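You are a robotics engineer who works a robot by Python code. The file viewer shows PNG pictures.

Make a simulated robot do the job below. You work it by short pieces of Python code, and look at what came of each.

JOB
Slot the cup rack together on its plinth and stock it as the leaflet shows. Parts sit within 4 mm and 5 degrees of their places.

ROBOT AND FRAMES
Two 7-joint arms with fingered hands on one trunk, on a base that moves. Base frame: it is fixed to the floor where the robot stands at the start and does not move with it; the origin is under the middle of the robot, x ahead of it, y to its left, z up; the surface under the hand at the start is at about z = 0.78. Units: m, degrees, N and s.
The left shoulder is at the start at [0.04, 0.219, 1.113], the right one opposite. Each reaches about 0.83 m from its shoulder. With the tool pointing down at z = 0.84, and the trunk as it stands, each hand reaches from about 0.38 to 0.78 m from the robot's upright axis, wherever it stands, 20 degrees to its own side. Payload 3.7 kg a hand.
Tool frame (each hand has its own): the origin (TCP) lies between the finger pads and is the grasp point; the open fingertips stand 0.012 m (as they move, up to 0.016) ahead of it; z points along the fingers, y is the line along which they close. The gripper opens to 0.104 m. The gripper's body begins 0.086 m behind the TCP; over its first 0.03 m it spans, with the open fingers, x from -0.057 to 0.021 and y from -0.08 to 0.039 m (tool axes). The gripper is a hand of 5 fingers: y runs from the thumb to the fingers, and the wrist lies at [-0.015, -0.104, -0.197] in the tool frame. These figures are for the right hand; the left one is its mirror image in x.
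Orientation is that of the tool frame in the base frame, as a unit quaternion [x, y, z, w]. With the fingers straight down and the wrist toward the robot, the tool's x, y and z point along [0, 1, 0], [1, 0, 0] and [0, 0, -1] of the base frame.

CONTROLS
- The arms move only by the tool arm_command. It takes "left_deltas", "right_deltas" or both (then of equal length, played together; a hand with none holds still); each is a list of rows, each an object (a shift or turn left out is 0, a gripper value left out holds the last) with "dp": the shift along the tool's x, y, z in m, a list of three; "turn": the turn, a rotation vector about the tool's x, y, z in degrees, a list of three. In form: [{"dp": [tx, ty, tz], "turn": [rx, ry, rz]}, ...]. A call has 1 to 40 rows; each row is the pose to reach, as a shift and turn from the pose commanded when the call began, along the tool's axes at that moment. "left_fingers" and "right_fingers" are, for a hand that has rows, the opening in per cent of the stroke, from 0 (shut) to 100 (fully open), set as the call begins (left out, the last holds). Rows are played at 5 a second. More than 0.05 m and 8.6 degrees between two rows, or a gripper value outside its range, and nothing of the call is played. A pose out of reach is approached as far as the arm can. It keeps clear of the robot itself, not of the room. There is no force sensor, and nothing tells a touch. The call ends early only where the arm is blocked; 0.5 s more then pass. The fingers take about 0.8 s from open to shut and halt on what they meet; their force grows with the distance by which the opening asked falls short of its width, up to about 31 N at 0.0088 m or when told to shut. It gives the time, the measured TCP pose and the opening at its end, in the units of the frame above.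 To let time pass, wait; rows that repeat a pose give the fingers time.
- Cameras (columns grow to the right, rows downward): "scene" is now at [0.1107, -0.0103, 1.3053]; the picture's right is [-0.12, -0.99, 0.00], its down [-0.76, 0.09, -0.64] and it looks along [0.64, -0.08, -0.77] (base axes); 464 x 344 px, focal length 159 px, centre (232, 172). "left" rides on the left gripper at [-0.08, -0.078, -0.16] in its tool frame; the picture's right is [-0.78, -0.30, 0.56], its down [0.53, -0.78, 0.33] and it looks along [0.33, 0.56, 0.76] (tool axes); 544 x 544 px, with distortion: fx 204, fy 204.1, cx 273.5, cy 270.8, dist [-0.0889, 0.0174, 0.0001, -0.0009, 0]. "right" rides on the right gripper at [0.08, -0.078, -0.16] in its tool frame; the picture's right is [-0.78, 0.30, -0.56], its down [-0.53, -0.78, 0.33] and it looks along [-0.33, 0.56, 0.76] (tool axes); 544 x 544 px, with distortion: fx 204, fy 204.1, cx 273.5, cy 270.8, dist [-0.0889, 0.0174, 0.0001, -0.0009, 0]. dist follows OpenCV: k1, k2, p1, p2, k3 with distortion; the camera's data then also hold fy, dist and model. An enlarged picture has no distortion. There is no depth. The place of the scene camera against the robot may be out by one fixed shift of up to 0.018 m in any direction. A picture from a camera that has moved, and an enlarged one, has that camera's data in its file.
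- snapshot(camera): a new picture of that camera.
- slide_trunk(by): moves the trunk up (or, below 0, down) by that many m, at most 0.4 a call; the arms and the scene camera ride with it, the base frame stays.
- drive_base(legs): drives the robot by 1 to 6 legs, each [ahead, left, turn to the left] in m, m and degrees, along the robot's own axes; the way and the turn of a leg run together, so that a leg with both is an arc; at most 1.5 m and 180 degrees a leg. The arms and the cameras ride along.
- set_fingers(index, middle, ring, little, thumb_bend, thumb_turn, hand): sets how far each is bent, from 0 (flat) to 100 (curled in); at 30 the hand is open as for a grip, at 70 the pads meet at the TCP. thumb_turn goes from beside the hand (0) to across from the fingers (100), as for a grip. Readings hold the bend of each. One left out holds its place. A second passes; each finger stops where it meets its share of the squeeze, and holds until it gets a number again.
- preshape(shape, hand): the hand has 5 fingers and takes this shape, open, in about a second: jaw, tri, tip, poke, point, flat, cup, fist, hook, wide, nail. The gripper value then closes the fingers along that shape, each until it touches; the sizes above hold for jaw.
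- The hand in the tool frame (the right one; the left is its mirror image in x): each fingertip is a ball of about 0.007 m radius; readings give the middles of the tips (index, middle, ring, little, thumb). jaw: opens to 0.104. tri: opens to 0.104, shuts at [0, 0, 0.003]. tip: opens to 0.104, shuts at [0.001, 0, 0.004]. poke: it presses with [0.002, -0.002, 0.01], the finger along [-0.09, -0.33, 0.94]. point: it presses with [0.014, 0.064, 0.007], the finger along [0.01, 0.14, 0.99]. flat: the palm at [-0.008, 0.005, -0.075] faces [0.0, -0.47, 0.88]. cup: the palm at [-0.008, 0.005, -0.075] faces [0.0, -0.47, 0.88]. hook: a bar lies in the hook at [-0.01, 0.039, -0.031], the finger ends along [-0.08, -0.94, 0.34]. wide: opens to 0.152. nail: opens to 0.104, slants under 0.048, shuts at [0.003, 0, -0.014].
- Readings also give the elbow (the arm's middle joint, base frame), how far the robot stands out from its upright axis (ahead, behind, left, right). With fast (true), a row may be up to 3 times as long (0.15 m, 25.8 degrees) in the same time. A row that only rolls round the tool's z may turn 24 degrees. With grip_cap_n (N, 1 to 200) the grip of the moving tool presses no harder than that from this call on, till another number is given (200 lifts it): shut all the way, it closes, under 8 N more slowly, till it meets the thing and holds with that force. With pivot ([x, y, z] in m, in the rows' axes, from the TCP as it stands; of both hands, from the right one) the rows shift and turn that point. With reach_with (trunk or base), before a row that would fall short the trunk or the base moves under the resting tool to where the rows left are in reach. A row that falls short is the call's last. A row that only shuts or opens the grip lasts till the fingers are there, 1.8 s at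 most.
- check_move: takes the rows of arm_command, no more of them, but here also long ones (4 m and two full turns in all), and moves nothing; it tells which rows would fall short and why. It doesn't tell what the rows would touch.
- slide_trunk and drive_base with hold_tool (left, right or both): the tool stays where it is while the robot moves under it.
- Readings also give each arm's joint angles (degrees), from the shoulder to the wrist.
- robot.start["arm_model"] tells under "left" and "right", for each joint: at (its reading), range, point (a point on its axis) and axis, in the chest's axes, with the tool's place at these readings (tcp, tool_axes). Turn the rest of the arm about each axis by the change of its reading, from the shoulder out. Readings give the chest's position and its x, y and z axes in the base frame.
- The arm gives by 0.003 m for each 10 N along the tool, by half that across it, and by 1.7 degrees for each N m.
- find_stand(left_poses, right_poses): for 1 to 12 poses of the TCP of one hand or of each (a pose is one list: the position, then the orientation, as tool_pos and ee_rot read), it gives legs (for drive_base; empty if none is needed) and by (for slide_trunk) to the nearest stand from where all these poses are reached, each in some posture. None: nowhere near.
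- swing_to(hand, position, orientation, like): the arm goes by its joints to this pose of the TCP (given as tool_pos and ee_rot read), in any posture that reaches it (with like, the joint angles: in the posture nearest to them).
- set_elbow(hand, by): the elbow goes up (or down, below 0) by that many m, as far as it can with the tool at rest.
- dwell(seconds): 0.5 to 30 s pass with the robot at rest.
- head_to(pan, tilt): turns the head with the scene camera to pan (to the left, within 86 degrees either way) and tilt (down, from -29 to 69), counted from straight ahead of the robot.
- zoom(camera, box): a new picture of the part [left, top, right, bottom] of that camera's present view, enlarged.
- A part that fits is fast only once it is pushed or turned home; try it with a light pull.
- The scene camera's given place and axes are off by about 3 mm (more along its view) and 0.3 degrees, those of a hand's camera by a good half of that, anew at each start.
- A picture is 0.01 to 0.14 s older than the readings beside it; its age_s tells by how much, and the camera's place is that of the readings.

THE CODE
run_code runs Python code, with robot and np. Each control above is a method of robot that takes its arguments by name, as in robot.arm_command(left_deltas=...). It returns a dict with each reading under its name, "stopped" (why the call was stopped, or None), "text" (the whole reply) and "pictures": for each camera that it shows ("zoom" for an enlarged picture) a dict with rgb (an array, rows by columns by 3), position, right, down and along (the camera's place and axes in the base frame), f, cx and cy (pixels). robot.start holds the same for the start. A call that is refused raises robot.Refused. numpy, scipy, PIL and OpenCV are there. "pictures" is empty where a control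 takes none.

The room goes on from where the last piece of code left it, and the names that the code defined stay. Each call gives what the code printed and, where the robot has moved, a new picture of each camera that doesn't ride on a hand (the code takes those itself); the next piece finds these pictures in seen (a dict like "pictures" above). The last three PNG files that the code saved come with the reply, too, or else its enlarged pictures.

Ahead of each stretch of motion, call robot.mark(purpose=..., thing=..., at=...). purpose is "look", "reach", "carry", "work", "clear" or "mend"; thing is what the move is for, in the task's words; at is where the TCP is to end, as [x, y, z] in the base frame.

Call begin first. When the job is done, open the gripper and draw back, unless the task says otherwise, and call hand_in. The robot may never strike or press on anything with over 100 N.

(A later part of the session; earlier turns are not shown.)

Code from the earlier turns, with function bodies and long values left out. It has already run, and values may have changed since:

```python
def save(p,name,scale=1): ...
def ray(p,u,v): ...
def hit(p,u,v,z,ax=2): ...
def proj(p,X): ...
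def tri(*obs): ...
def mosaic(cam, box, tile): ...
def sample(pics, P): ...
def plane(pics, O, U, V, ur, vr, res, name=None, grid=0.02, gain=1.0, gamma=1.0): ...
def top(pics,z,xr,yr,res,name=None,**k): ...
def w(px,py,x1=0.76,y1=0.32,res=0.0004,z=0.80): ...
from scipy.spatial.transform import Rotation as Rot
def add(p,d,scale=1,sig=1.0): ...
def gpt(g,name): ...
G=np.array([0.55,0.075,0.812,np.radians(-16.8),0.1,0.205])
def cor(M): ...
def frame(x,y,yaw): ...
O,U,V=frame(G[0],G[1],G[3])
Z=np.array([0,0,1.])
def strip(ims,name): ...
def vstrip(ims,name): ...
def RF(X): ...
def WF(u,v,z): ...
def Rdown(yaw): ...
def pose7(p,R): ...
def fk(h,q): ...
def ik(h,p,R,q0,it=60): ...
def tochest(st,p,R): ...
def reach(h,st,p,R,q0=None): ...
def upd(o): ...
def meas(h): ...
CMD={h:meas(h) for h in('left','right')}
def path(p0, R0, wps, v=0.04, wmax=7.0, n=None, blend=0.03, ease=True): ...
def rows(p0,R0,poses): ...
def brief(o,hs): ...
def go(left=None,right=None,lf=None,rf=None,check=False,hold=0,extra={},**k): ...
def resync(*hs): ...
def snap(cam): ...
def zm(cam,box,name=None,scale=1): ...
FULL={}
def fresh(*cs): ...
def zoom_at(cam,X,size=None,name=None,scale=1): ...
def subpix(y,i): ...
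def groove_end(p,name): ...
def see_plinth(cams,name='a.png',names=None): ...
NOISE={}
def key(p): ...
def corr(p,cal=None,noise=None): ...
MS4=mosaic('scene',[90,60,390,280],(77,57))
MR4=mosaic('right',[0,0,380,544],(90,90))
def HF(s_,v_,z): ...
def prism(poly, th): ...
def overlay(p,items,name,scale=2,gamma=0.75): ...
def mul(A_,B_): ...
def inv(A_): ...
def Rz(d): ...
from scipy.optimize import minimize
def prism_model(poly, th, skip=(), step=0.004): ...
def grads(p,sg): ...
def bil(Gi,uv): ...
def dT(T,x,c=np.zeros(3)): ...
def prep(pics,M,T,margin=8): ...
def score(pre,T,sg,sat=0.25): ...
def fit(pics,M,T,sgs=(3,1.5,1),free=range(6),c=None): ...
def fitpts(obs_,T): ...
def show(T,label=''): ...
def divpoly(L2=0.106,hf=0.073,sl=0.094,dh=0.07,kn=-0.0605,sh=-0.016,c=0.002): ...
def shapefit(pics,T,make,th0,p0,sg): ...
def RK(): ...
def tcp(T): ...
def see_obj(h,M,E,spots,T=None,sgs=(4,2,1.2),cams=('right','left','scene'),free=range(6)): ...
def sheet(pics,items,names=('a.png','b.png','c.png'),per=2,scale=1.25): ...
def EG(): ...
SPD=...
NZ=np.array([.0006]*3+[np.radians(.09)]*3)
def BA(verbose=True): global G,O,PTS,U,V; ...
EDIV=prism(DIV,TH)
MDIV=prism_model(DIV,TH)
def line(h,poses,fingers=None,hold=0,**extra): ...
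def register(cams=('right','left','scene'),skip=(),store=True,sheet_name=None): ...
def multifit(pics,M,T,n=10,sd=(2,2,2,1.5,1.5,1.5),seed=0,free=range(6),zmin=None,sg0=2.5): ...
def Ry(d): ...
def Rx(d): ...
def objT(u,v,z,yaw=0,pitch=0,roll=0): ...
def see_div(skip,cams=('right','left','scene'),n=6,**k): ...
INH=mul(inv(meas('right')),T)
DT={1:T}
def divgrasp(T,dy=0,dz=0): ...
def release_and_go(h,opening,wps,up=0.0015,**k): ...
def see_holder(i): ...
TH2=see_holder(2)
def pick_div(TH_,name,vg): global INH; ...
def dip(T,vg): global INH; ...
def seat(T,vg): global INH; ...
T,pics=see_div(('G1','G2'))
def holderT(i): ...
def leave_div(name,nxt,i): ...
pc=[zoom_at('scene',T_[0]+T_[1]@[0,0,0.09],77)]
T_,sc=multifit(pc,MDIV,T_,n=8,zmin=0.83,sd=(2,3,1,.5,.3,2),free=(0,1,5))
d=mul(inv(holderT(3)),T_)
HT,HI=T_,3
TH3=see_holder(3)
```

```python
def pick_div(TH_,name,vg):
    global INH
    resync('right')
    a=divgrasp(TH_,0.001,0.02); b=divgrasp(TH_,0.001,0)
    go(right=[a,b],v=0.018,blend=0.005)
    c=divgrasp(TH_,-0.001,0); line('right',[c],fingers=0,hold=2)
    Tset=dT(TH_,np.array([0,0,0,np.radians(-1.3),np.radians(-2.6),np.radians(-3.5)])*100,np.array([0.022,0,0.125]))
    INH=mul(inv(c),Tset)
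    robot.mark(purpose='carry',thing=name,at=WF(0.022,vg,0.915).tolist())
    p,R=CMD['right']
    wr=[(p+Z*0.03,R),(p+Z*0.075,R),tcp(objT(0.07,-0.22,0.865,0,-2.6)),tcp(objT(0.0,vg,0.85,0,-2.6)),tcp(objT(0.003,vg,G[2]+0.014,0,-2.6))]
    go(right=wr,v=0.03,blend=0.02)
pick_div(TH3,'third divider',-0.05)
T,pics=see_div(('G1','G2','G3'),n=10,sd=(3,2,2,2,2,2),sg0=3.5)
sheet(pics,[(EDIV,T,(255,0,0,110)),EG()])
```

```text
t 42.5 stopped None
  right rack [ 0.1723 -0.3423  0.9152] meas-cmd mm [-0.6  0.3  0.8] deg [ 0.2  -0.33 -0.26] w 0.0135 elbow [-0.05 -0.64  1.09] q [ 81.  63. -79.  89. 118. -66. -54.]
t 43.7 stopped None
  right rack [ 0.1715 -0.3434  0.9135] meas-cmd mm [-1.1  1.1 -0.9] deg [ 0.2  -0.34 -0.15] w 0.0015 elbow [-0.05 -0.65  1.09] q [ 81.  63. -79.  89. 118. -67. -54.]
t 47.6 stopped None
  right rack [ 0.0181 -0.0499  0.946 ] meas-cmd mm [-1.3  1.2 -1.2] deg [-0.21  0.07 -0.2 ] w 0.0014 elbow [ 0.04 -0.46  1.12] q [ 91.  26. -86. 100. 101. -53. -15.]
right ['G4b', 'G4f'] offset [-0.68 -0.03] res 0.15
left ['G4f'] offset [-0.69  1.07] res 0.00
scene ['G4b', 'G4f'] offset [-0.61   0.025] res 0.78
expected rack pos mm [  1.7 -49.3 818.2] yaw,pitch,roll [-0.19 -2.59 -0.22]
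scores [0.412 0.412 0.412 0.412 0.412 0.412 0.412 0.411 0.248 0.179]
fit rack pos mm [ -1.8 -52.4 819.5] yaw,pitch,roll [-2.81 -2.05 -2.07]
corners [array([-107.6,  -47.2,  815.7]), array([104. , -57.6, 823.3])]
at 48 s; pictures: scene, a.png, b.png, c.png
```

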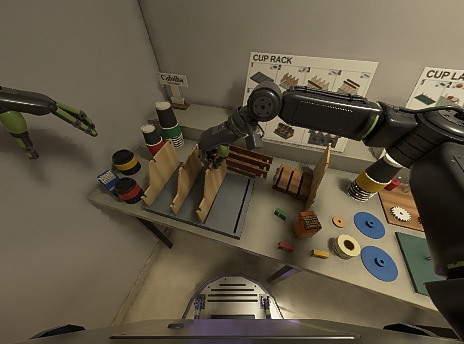

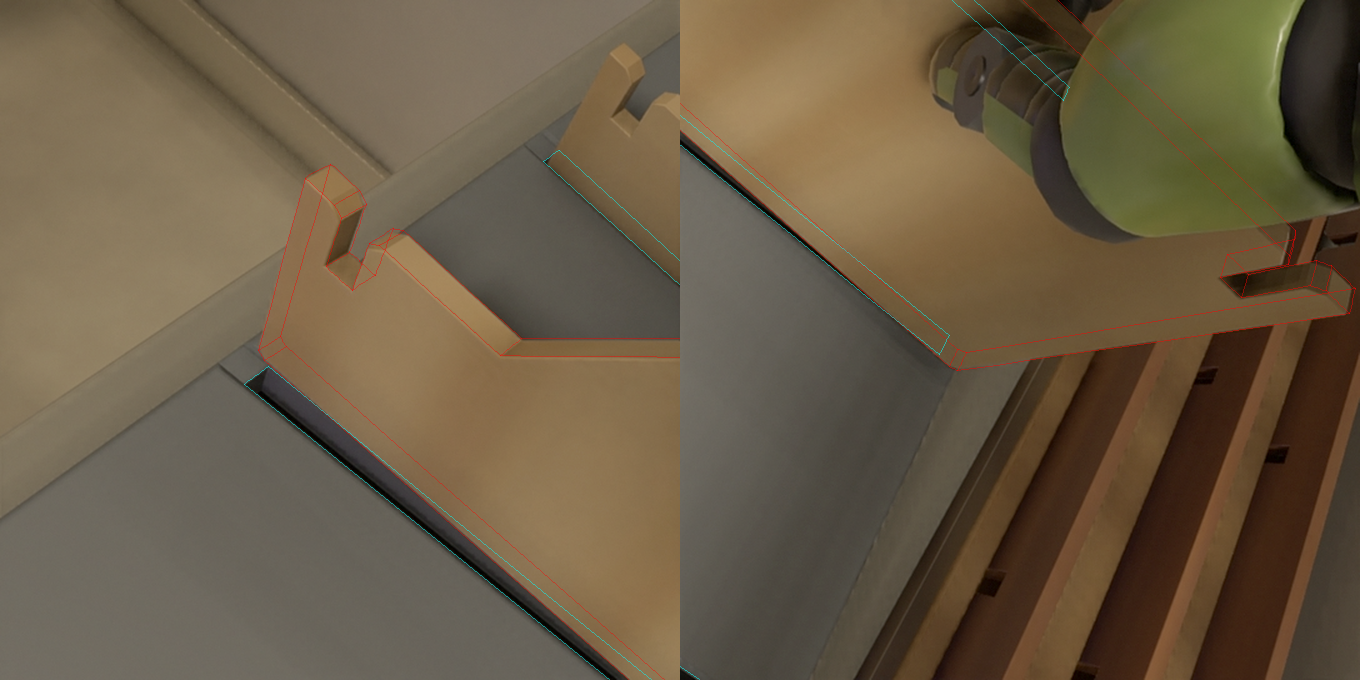

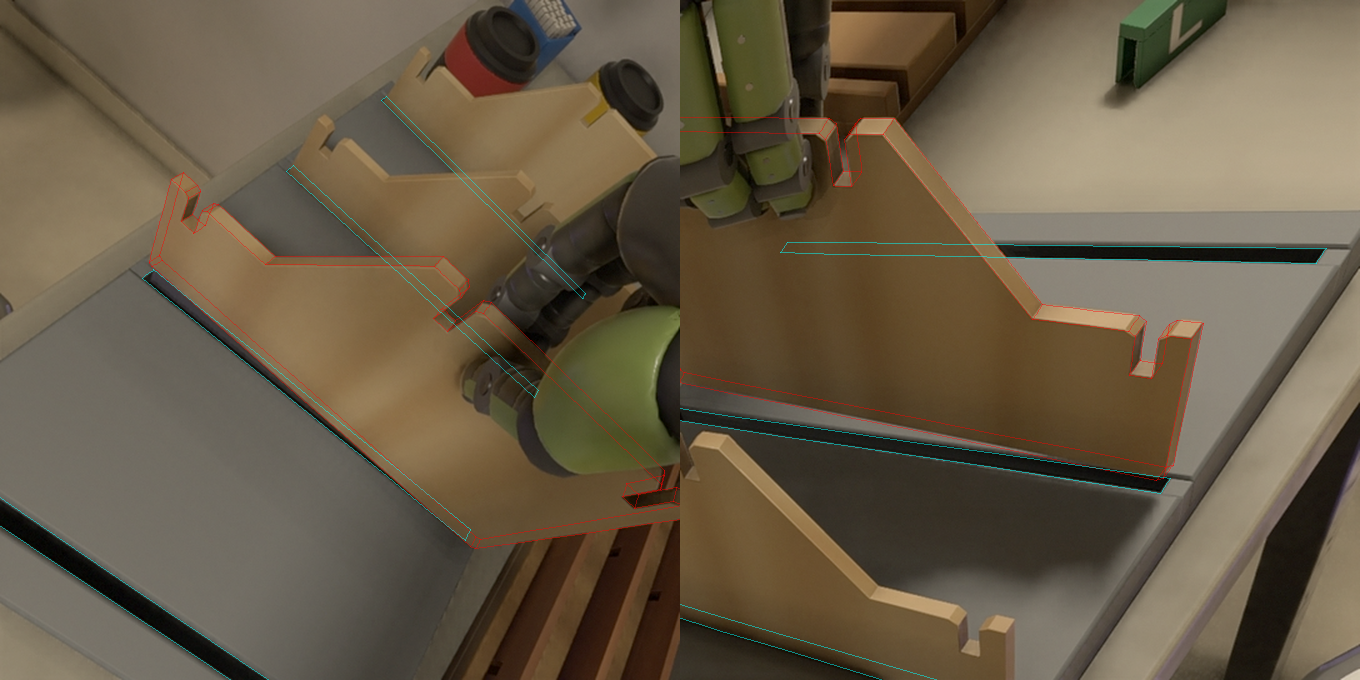

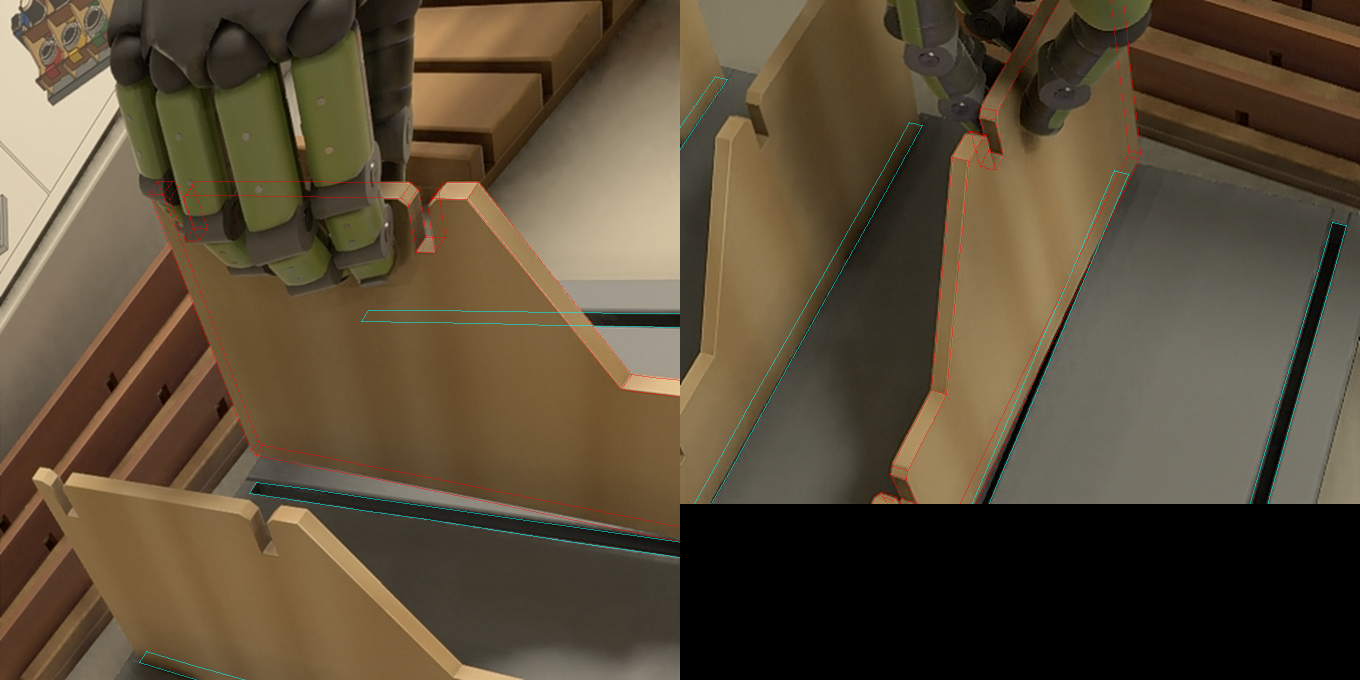

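```python
dip(T,-0.05)
T,pics=see_div(('G1','G2','G3'))
sheet(pics,[(EDIV,T,(255,0,0,110)),EG()],names=('a.png',))
```

```text
t 48.9 stopped None
  right rack [ 0.024  -0.0509  0.933 ] meas-cmd mm [1.7 0.2 1. ] deg [-0.   -0.08 -0.16] w 0.0013 elbow [ 0.04 -0.46  1.1 ] q [ 88.  27. -86.  99. 102. -52. -21.]
right ['G4b', 'G4f'] offset [-0.355  0.99 ] res 0.14
left ['G4f'] offset [-0.58  1.09] res 0.00
scene ['G4b', 'G4f'] offset [-0.625  0.055] res 0.83
expected rack pos mm [  4.8 -49.7 806.4] yaw,pitch,roll [-0.17 -2.28  0.02]
scores [0.378 0.378 0.378 0.377 0.377 0.377]
fit rack pos mm [  4.5 -49.2 806.2] yaw,pitch,roll [ 0.23 -2.2   0.56]
corners [array([-101.5,  -49.7,  802.2]), array([110.4, -48.8, 810.3])]
at 49 s; pictures: scene, a.png
```

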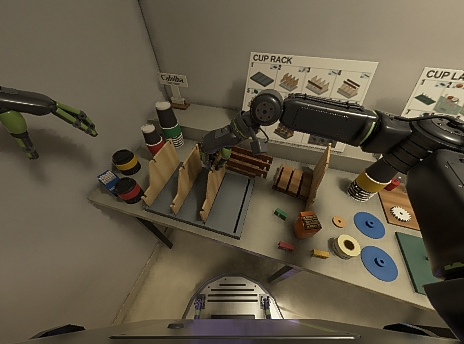

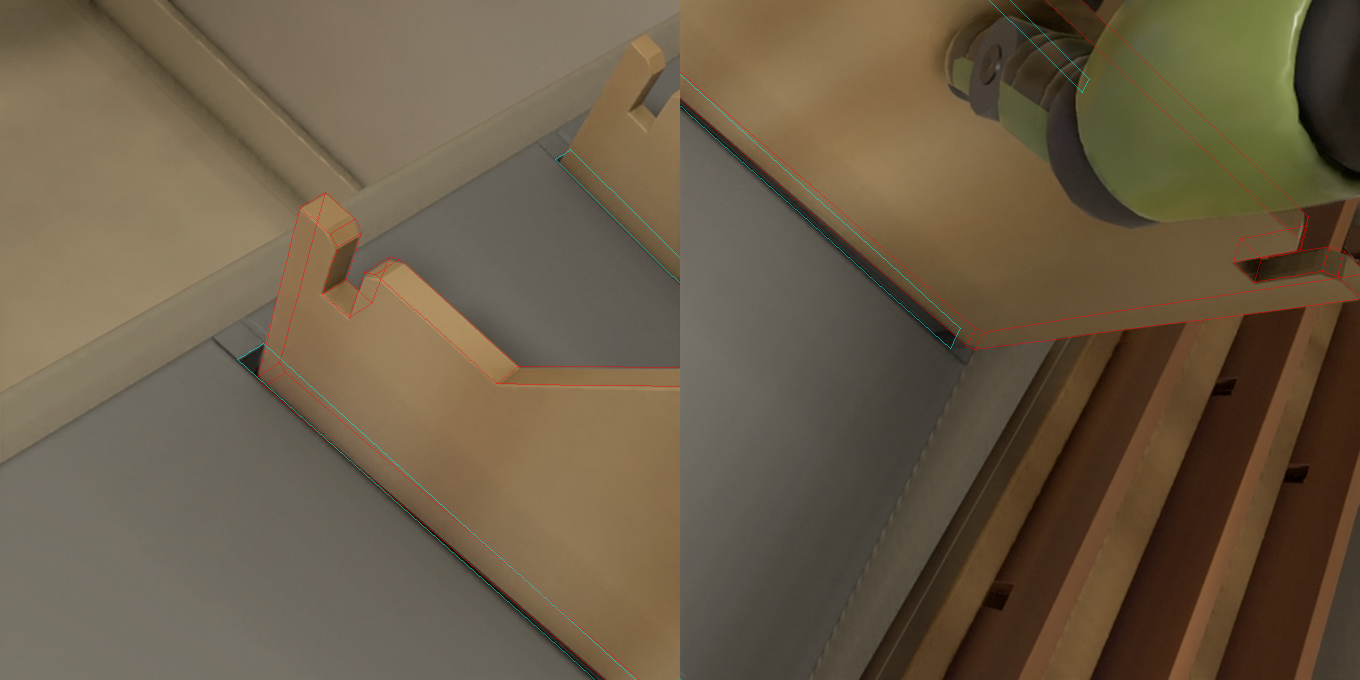

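```python
seat(T,-0.05)
T,pics=see_div(('G1','G2','G3'))
sheet(pics,[(EDIV,T,(255,0,0,110)),EG()],names=('a.png',))
```

```text
t 50.5 stopped None
  right rack [ 0.0233 -0.0509  0.9169] meas-cmd mm [-1.1 -0.4  4.8] deg [ 0.28 -0.2   0.12] w 0.0014 elbow [ 0.04 -0.46  1.1 ] q [ 87.  27. -88.  97. 104. -50. -23.]
right no plinth marks
left ['G4f'] offset [-0.65  1.08] res 0.00
scene ['G4b', 'G4f'] offset [-0.59   0.075] res 0.82
expected rack pos mm [ -0.9 -49.7 790.9] yaw,pitch,roll [ 0.12 -0.11  0.33]
scores [0.356 0.356 0.356 0.356 0.356 0.162]
fit rack pos mm [ -0.1 -50.2 789.5] yaw,pitch,roll [-0.28 -0.13 -0.22]
corners [array([-106.1,  -49.7,  789.3]), array([105.9, -50.7, 789.7])]
at 51 s; pictures: scene, a.png
```

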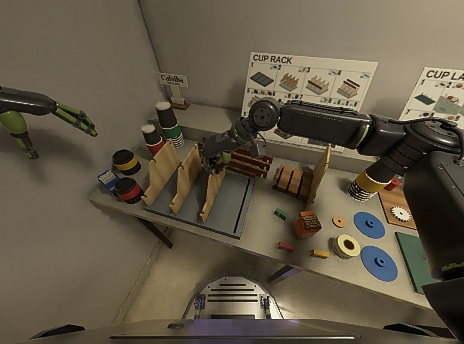

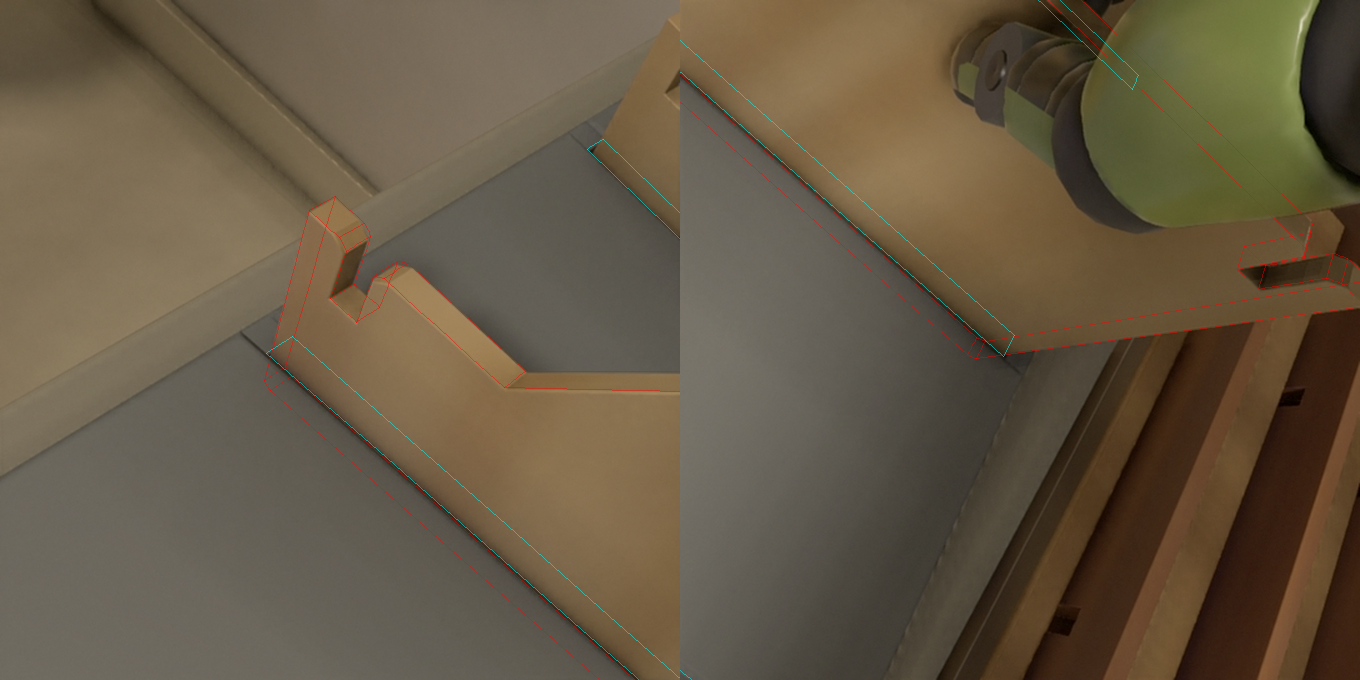

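```python
DT[3]=T
HT,HI=TH3,3
T_=holderT(4); pc=[zoom_at('scene',T_[0]+T_[1]@[0,0,0.09],77)]
T_,sc=multifit(pc,MDIV,T_,n=8,zmin=0.83,sd=(2,3,1,.5,.3,2),free=(0,1,5)); d=mul(inv(holderT(4)),T_); print('shift',d[0]*1000,Rot.from_matrix(d[1]).as_euler('ZYX',degrees=True))
HT,HI=T_,4
CMD['right']=(CMD['right'][0]+Z*0.001,CMD['right'][1])
leave_div('third divider','fourth divider',4)
TH4=see_holder(4); print('tcp in divider frame',mul(inv(TH4),meas('right'))[0])
```

```text
scores [0.416 0.415 0.415 0.415 0.415 0.21  0.208 0.205]
shift [-0.769   0.2156  0.    ] [-0.6882  0.      0.    ]
t 51.8 stopped None
  right rack [ 0.0234 -0.0506  0.9533] meas-cmd mm [-1.  -0.1  0.2] deg [ 0.17 -0.2   0.13] w 0.0227 elbow [ 0.04 -0.46  1.11] q [ 90.  26. -85.  97. 106. -54. -22.]
t 54.3 stopped None
  right rack [ 0.1675 -0.3812  0.9534] meas-cmd mm [ 1.3  0.8 -1. ] deg [0.38 0.1  0.44] w 0.0144 elbow [-0.06 -0.66  1.1 ] q [ 84.  68. -76.  89. 120. -74. -55.]
scores [0.29  0.288 0.288 0.288 0.287]
shift mm [-0.3638 -0.1669 -0.6773] [-0.2763 -0.0014 -0.1229]
tcp in divider frame [0.0235 0.0019 0.1666]
at 54 s; pictures: scene, a.png
```

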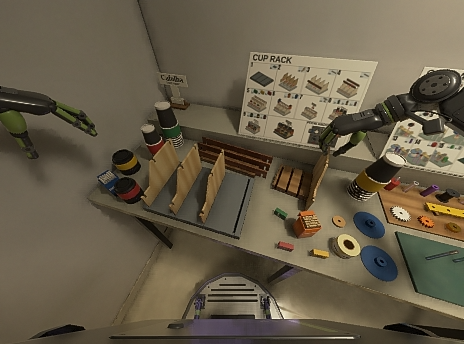

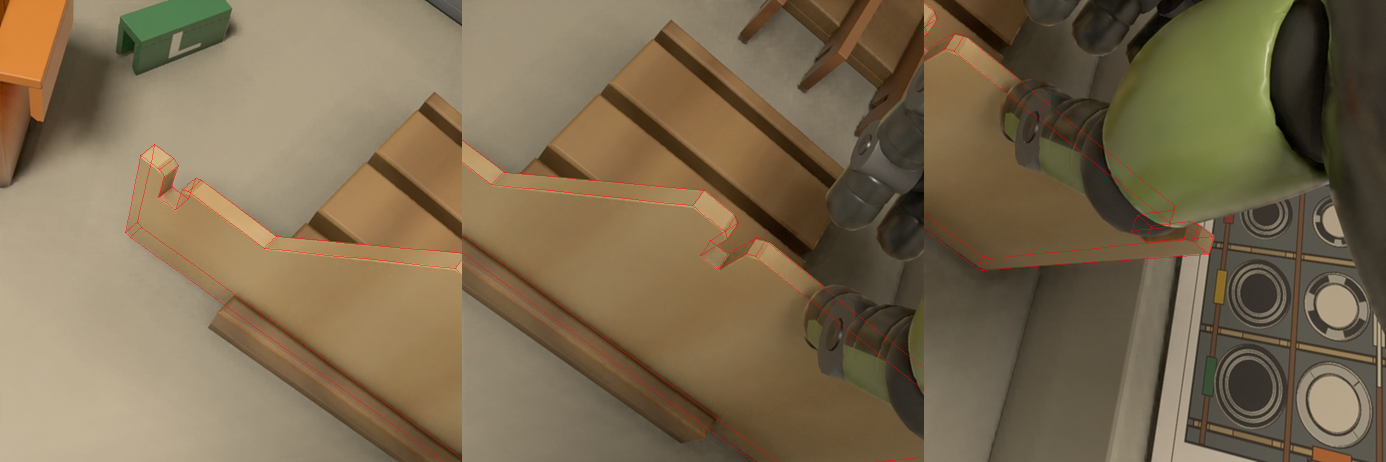

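```python
fresh('scene','left','right'); register(skip=('G1','G2','G3'))
MR5=mosaic('right',[0,40,400,544],(90,90)); ML5=mosaic('left',[120,0,544,420],(90,90)); MS5=mosaic('scene',[85,60,400,280],(77,57))
def pick_div(TH_,name,vg):
    global INH
    resync('right')
    a=divgrasp(TH_,0.001,0.02); b=divgrasp(TH_,0.001,0)
    go(right=[a,b],v=0.018,blend=0.005)
    c=divgrasp(TH_,-0.001,0); line('right',[c],fingers=0,hold=2)
    Tset=dT(TH_,np.array([0,0,0,np.radians(-2),np.radians(-2.4),np.radians(-5)])*100,np.array([0.022,0,0.125]))
    INH=mul(inv(c),Tset)
    robot.mark(purpose='carry',thing=name,at=WF(0.022,vg,0.915).tolist())
    p,R=CMD['right']
    wr=[(p+Z*0.03,R),(p+Z*0.08,R),tcp(objT(0.11,-0.26,0.872,0,-2.4)),tcp(objT(0.0,vg,0.85,0,-2.4)),tcp(objT(0.003,vg,G[2]+0.014,0,-2.4))]
    go(right=wr,v=0.03,blend=0.02)
pick_div(TH4,'fourth divider',-0.15)
def lines_model(segs,n1=(0,0,1),step=0.004):
    out=[]
    for a,b in segs:
        a=np.array(a,float);b=np.array(b,float);Ln=np.linalg.norm(b-a);k=max(1,int(Ln/step))
        for t in (np.arange(k)+.5)/k: out.append((*(a+(b-a)*t),*((b-a)/Ln),*n1,*n1))
    return np.array(out)
def toworld(M,T): return np.concatenate([T[0]+M[:,:3]@T[1].T,M[:,3:6]@T[1].T,M[:,6:9]@T[1].T,M[:,9:12]@T[1].T],1)
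I4=(np.zeros(3),np.eye(3))
def regedges(cam,pics,MW,n=5,sgs=(3,1.3)):
    k=key(pics[0]); sd=NZ*(0.7 if cam=='scene' else 1.3); rng=np.random.default_rng(0); best=None
    NOISE[k]=np.zeros(6); pre0=prep(pics,MW,I4,margin=14)
    if not pre0: print(cam,'nothing to register on'); return
    def f(x,sg): return -score([(p,corr(p,noise={k:x*sd}),P,n_) for p,q,P,n_ in pre0],I4,sg)+0.4*x@x
    for i in range(n):
        x=rng.normal(size=6)*(i>0)
        for sg in sgs: r_=minimize(f,x,args=(sg,),method='BFGS',options=dict(eps=0.03,maxiter=40)); x=r_.x
        if best is None or r_.fun<best[0]: best=(r_.fun,x)
    NOISE[k]=best[1]*sd; print(cam,'registered',np.round(best[1],1),'score %.2f'%(-best[0]/sum(len(a[2]) for a in pre0)))
def world_model():
    Ms=[toworld(MDIV,DT[i]) for i in DT]; Ms=[M[M[:,2]>G[2]+0.003] for M in Ms]
    return np.concatenate(Ms+EXTRA)
EXTRA=[]
GE=toworld(lines_model([(a,b) for a,b in EG()[0][12:]],step=0.002),objT(0,0,G[2]))
def see_div4(n=10,**k):
    fresh('right','left','scene'); T=mul(meas('right'),INH); show(T,'expected'); pics=[]; MW=np.concatenate([world_model(),GE])
    for cam in ('right','left','scene'):
        ps=[p for p in (zoom_at(cam,T[0]+T[1]@np.array(x),size) for x,size in SPD[cam]) if p]
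        ex=[p for p in (zoom_at(cam,X,sz if cam!='scene' else 77) for X,sz in((WF(-0.07,-0.05,0.86),120),(WF(-0.07,0.05,0.86),120),(WF(0.0,-0.05,0.92),120))) if p]
        regedges(cam,ps+ex,MW,n=3); pics+=ps
    T,sc=multifit(pics,MDIV,T,n=n,zmin=G[2]+0.003,**k); show(T,'fit')
    print('corners',[np.round(RF(T[0]+T[1]@[e*0.106,0,0])*1000,1) for e in(-1,1)])
    return T,pics
T,pics=see_div4(sd=(3,2,2,2,2,2),sg0=3.5)
GRN=(0,255,0,110)
sheet(pics,[(EDIV,T,(255,0,0,110)),EG()]+[(EDIV,DT[i],GRN) for i in DT])
```

```text
right ['G4b', 'G4f'] offset [0.02 1.08] res 0.24
left ['G4f'] offset [-0.71  1.15] res 0.00
scene ['G4b', 'G4f'] offset [-0.055  0.015] res 0.15
t 55.5 stopped None
  right rack [ 0.1661 -0.3837  0.9124] meas-cmd mm [ 0.2 -1.8 -1.4] deg [-0.13 -0.29 -0.33] w 0.0144 elbow [-0.07 -0.66  1.1 ] q [ 81.  69. -80.  90. 120. -68. -58.]
t 56.5 stopped None
  right rack [ 0.1651 -0.3856  0.9132] meas-cmd mm [-0.5 -1.7 -0.6] deg [-0.13 -0.29 -0.33] w 0.0015 elbow [-0.07 -0.67  1.09] q [ 81.  69. -80.  90. 120. -68. -58.]
t 59.9 stopped None
  right rack [ 0.019  -0.1519  0.9465] meas-cmd mm [-0.8 -0.8 -0.6] deg [-0.08 -0.39 -0.47] w 0.0004 elbow [ 0.01 -0.56  1.11] q [ 88.  45. -84. 113. 105. -55. -23.]
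expected rack pos mm [   3.1 -150.6  818.6] yaw,pitch,roll [-0.47 -2.79  0.04]
right registered [-1.7  1.   0.9 -0.3  0.7  0.1] score 0.29
left registered [-0.7  1.7  0.8 -0.   0.2  0.2] score 0.49
scene registered [ 0.8 -0.3 -0.8  0.5 -0.9 -0.5] score 0.40
scores [0.428 0.426 0.426 0.426 0.426 0.426 0.426 0.426 0.426 0.345]
fit rack pos mm [   2.5 -152.5  820. ] yaw,pitch,roll [-0.97 -2.9  -1.08]
corners [array([-103.4, -150.7,  814.6]), array([ 108.3, -154.3,  825.3])]
at 60 s; pictures: scene, a.png, b.png, c.png
```

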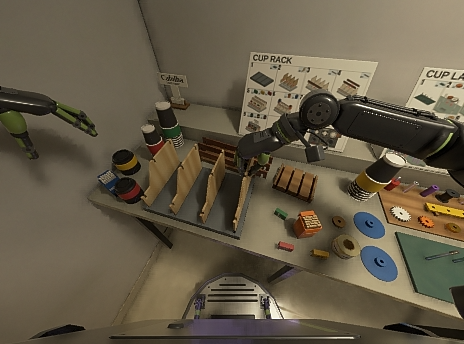

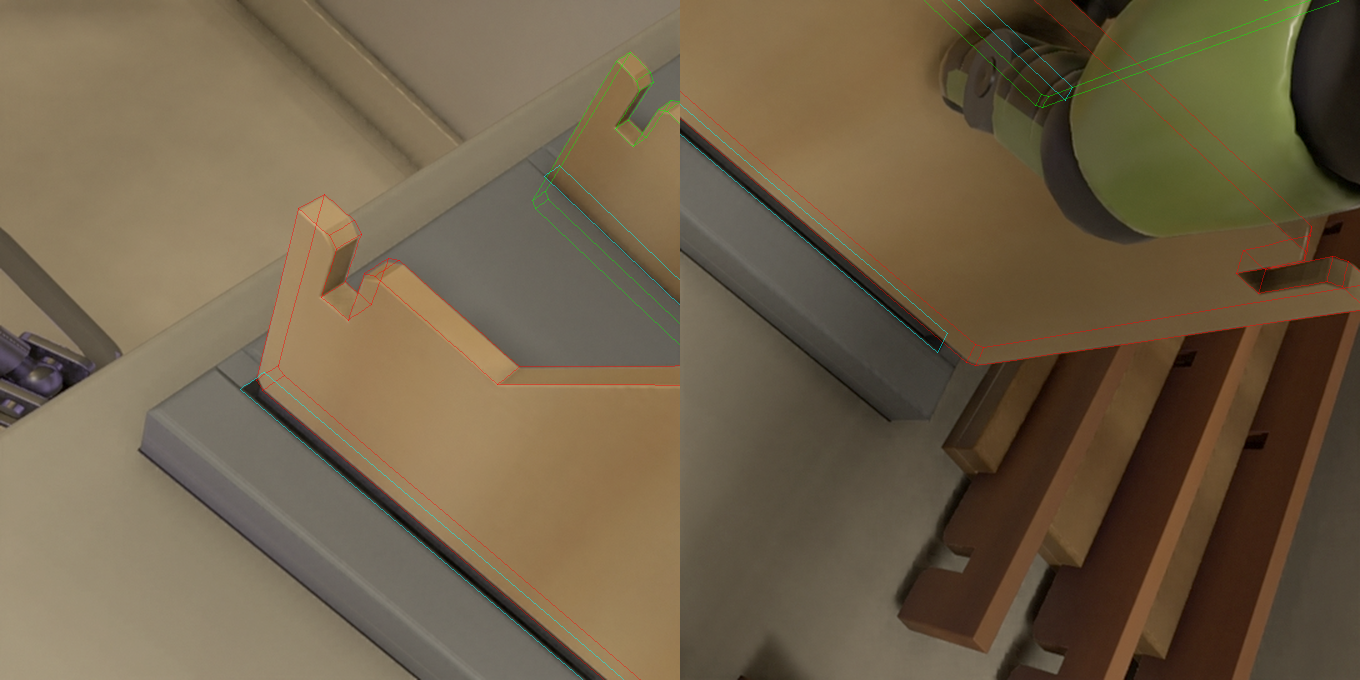

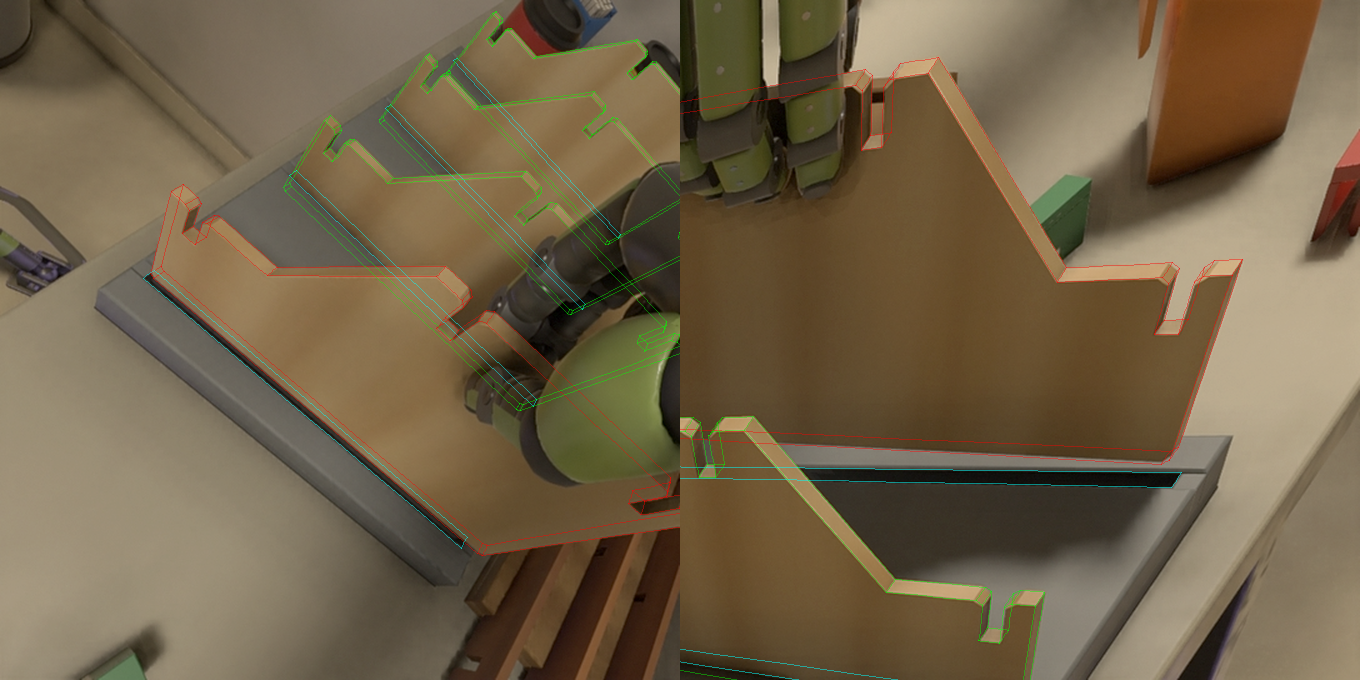

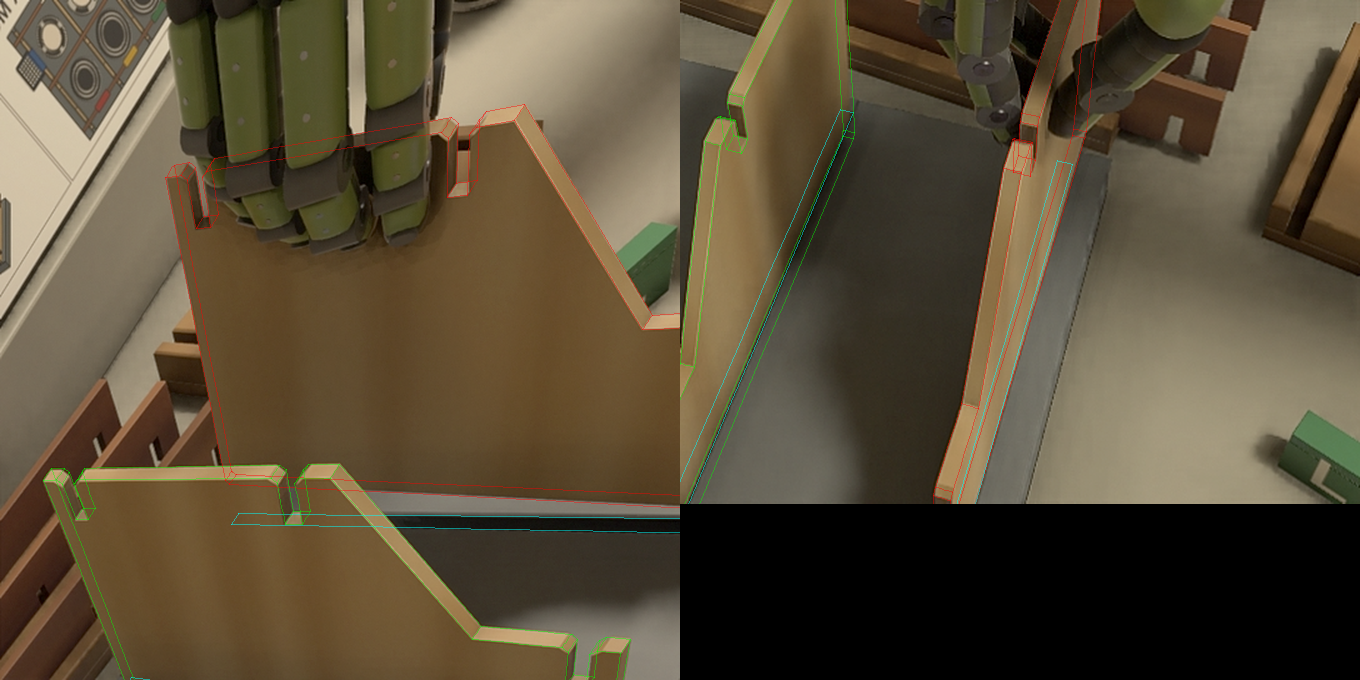

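```python
dip(T,-0.15)
T,pics=see_div4(n=5)
cf=RF(T[0]+T[1]@[-0.106,0,0]); cb=RF(T[0]+T[1]@[0.106,0,0])
if cf[2]<G[2]-0.002 and abs(cf[1]+0.15)<0.001 and abs(cb[1]+0.15)<0.0025:
    seat(T,-0.15); T,pics=see_div4(n=5)
sheet(pics,[(EDIV,T,(255,0,0,110)),EG()],names=('a.png',))
```

```text
t 61.0 stopped None
  right rack [ 0.0205 -0.1495  0.9316] meas-cmd mm [ 1.   1.9 -1.7] deg [-0.12  0.36  0.02] w 0.0004 elbow [ 0.01 -0.56  1.1 ] q [ 86.  45. -84. 112. 105. -54. -26.]
expected rack pos mm [   3.3 -148.6  805.2] yaw,pitch,roll [ 0.03 -2.59 -0.22]
right registered [-3.2  2.5  1.7  0.3  0.8  0.7] score 0.28
left registered [-1.7  0.4  1.3 -1.2 -0.8  0.9] score 0.40
scene registered [-1.  -0.4  2.5 -0.1  0.2 -0.3] score 0.44
scores [0.366 0.366 0.23  0.228 0.218]
fit rack pos mm [   1.8 -149.3  805.3] yaw,pitch,roll [-0.03 -2.56  0.42]
corners [array([-104.1, -149.2,  800.5]), array([ 107.7, -149.3,  810. ])]
t 62.7 stopped None
  right rack [ 0.0237 -0.1486  0.915 ] meas-cmd mm [-0.6  0.8  3.4] deg [-0.06 -0.06  0.12] w 0.0004 elbow [ 0.01 -0.55  1.08] q [ 83.  44. -84. 109. 107. -54. -29.]
expected rack pos mm [  -0.5 -149.4  789.6] yaw,pitch,roll [ 0.12 -0.07 -0.04]
right registered [-1.2 -0.2  2.3 -0.3 -0.7 -0.4] score 0.27
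left registered [-0.9  0.6  1.8  0.4 -1.4 -0.6] score 0.39
scene registered [-0.5 -0.9  1.7 -0.1 -0.1 -0. ] score 0.43
scores [0.387 0.387 0.387 0.387 0.18 ]
fit rack pos mm [   1.  -150.9  789.1] yaw,pitch,roll [-0.2   0.01 -0.75]
corners [array([-105. , -150.5,  789.2]), array([ 107. , -151.2,  789.1])]
at 63 s; pictures: scene, a.png
```

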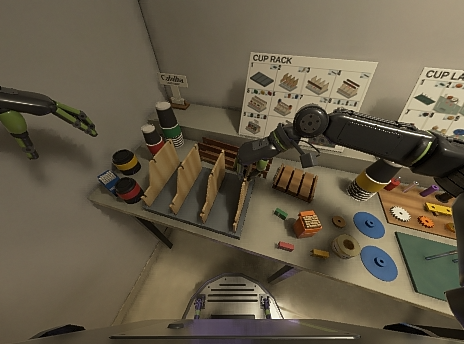

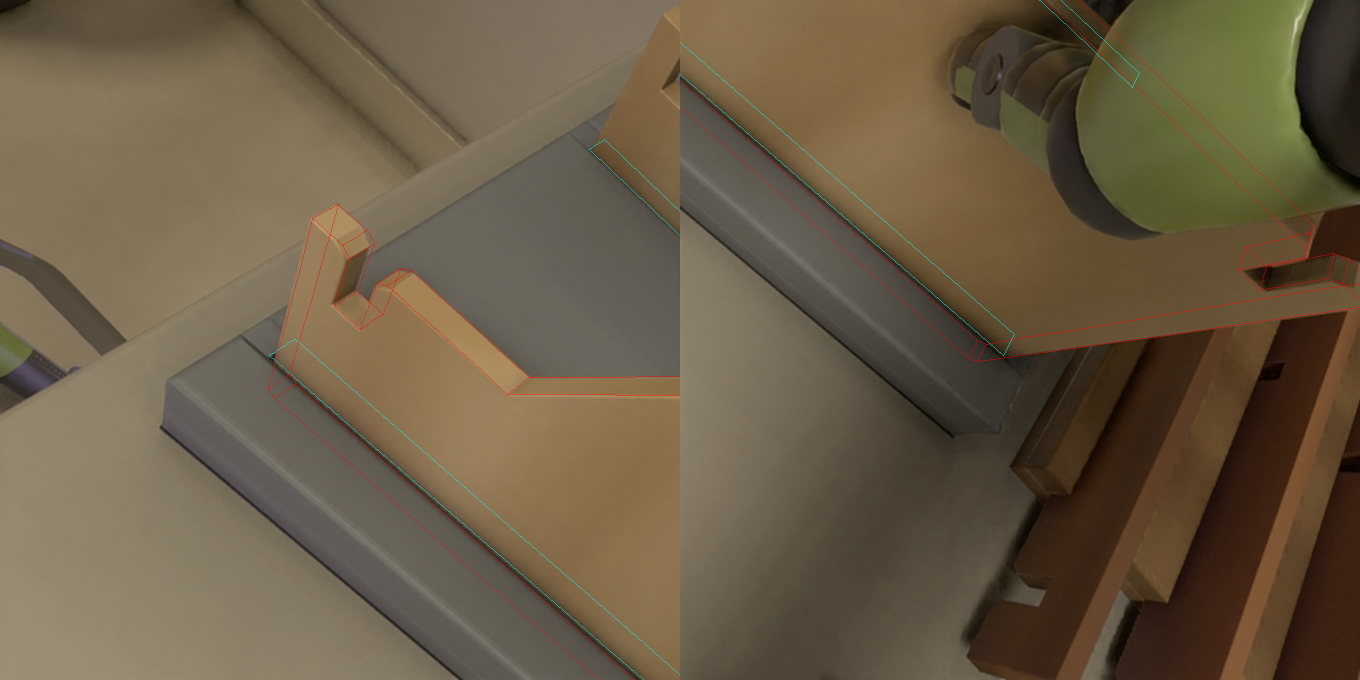

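```python
DT[4]=T
def topr(pics,z,ur,vr,res,name,**k): return plane(cor(pics),O+Z*z,V,U,(vr[1],vr[0]),(ur[1],ur[0]),res,name,**k)
topr(MR4,0.831,(0.08,0.42),(-0.26,0.20),0.0004,'a.png',grid=0.02,gain=1.3,gamma=0.7)
topr(MS4,0.831,(0.08,0.42),(-0.26,0.20),0.0004,'b.png',grid=0.02,gain=1.3,gamma=0.7)
for k in('R1r','R2r','R3r'): print(k,RF(PTS[k]))
```

```text
R1r [ 0.1393 -0.2103  0.8328]
R2r [ 0.1816 -0.2155  0.8317]
R3r [ 0.2226 -0.2204  0.832 ]
at 63 s; pictures: a.png, b.png
```

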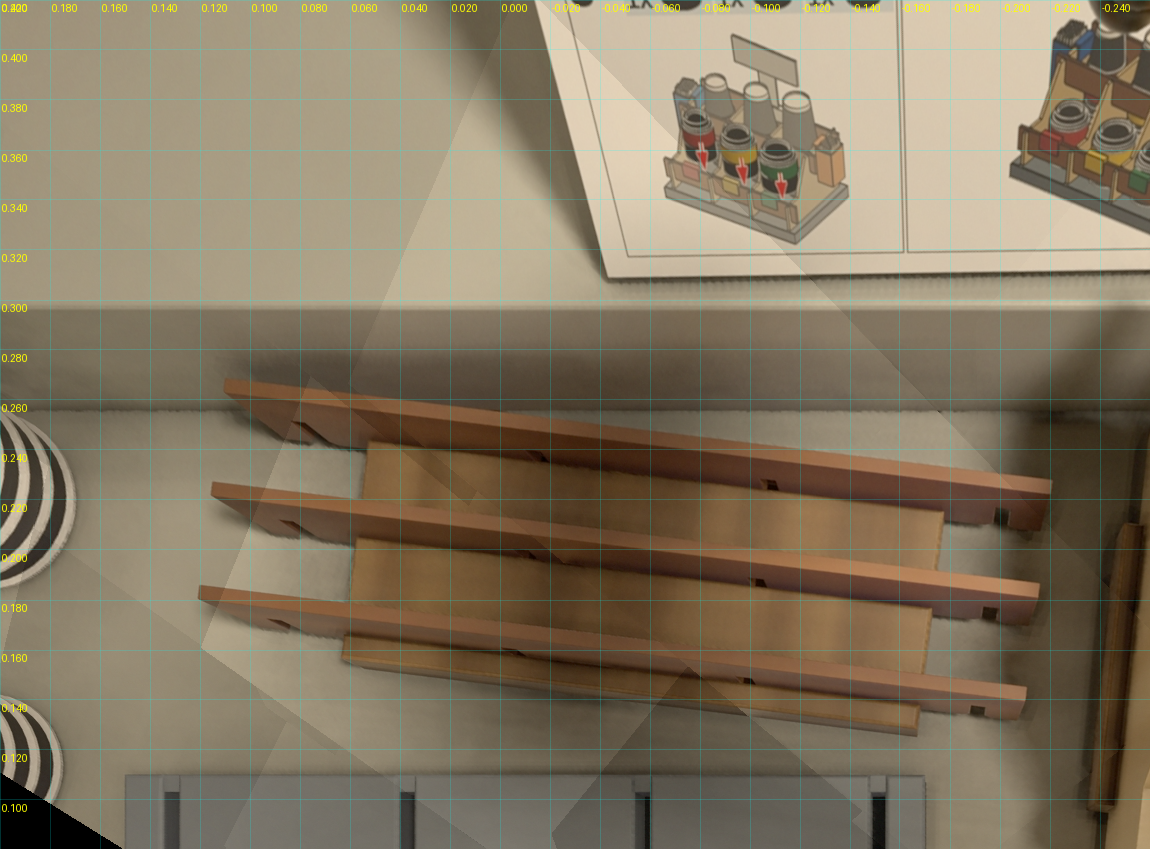

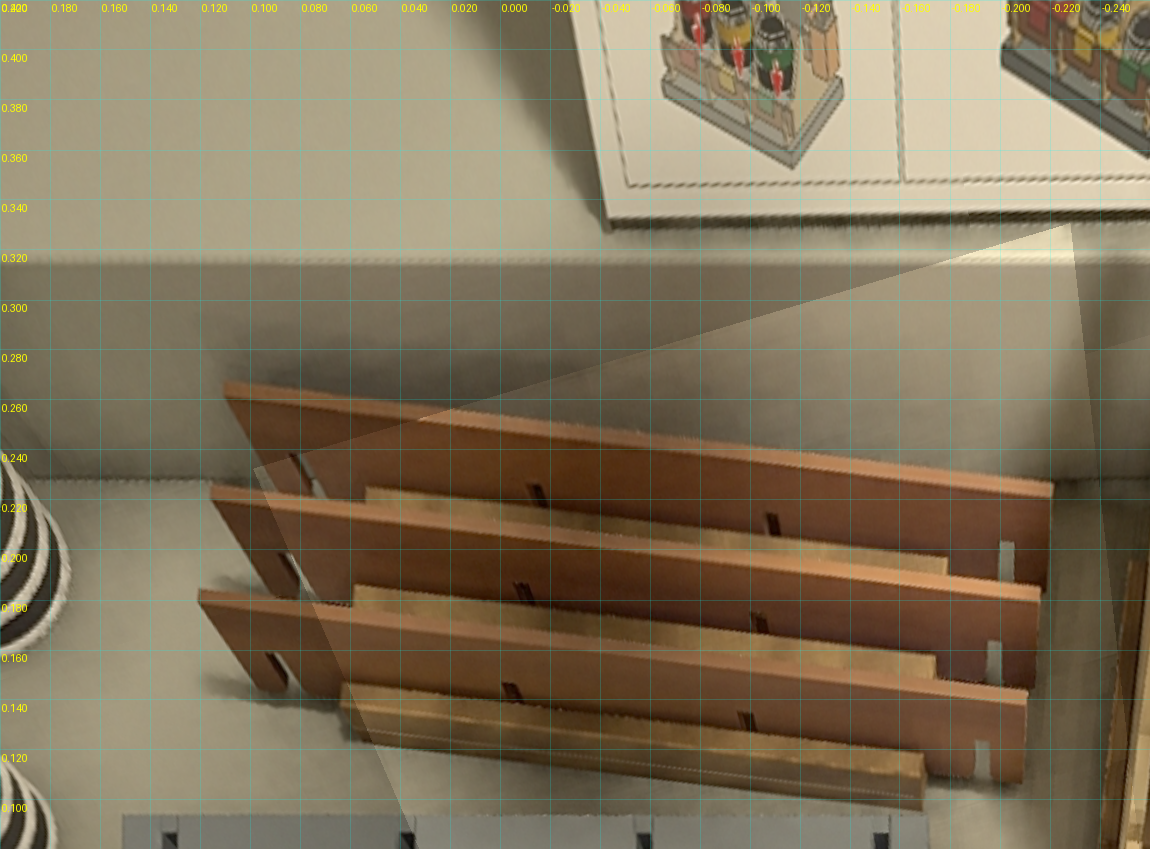

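```python
pt,Rt=meas('right')
Hs=zoom_at('scene',pt+Z*0.045,60,'a.png',2.4); Hl=zoom_at('left',pt+Z*0.04,80,'b.png',1.8)
Ms=[zoom_at('scene',pt+Z*0.03),zoom_at('scene',pt+Rt@[0,-0.05,-0.1]),zoom_at('scene',pt+Rt@[0,-0.1,-0.2])]
print('camera in tool frame',Rt.T@(corr(Hs)['position']-pt),Rt.T@(corr(Hl)['position']-pt))
save(FULL['left'],'c.png',1.6)
```

```text
camera in tool frame [ 0.3067  0.0728 -0.3653] [ 0.1388  0.459  -0.2431]
at 63 s; pictures: a.png, b.png, c.png
```

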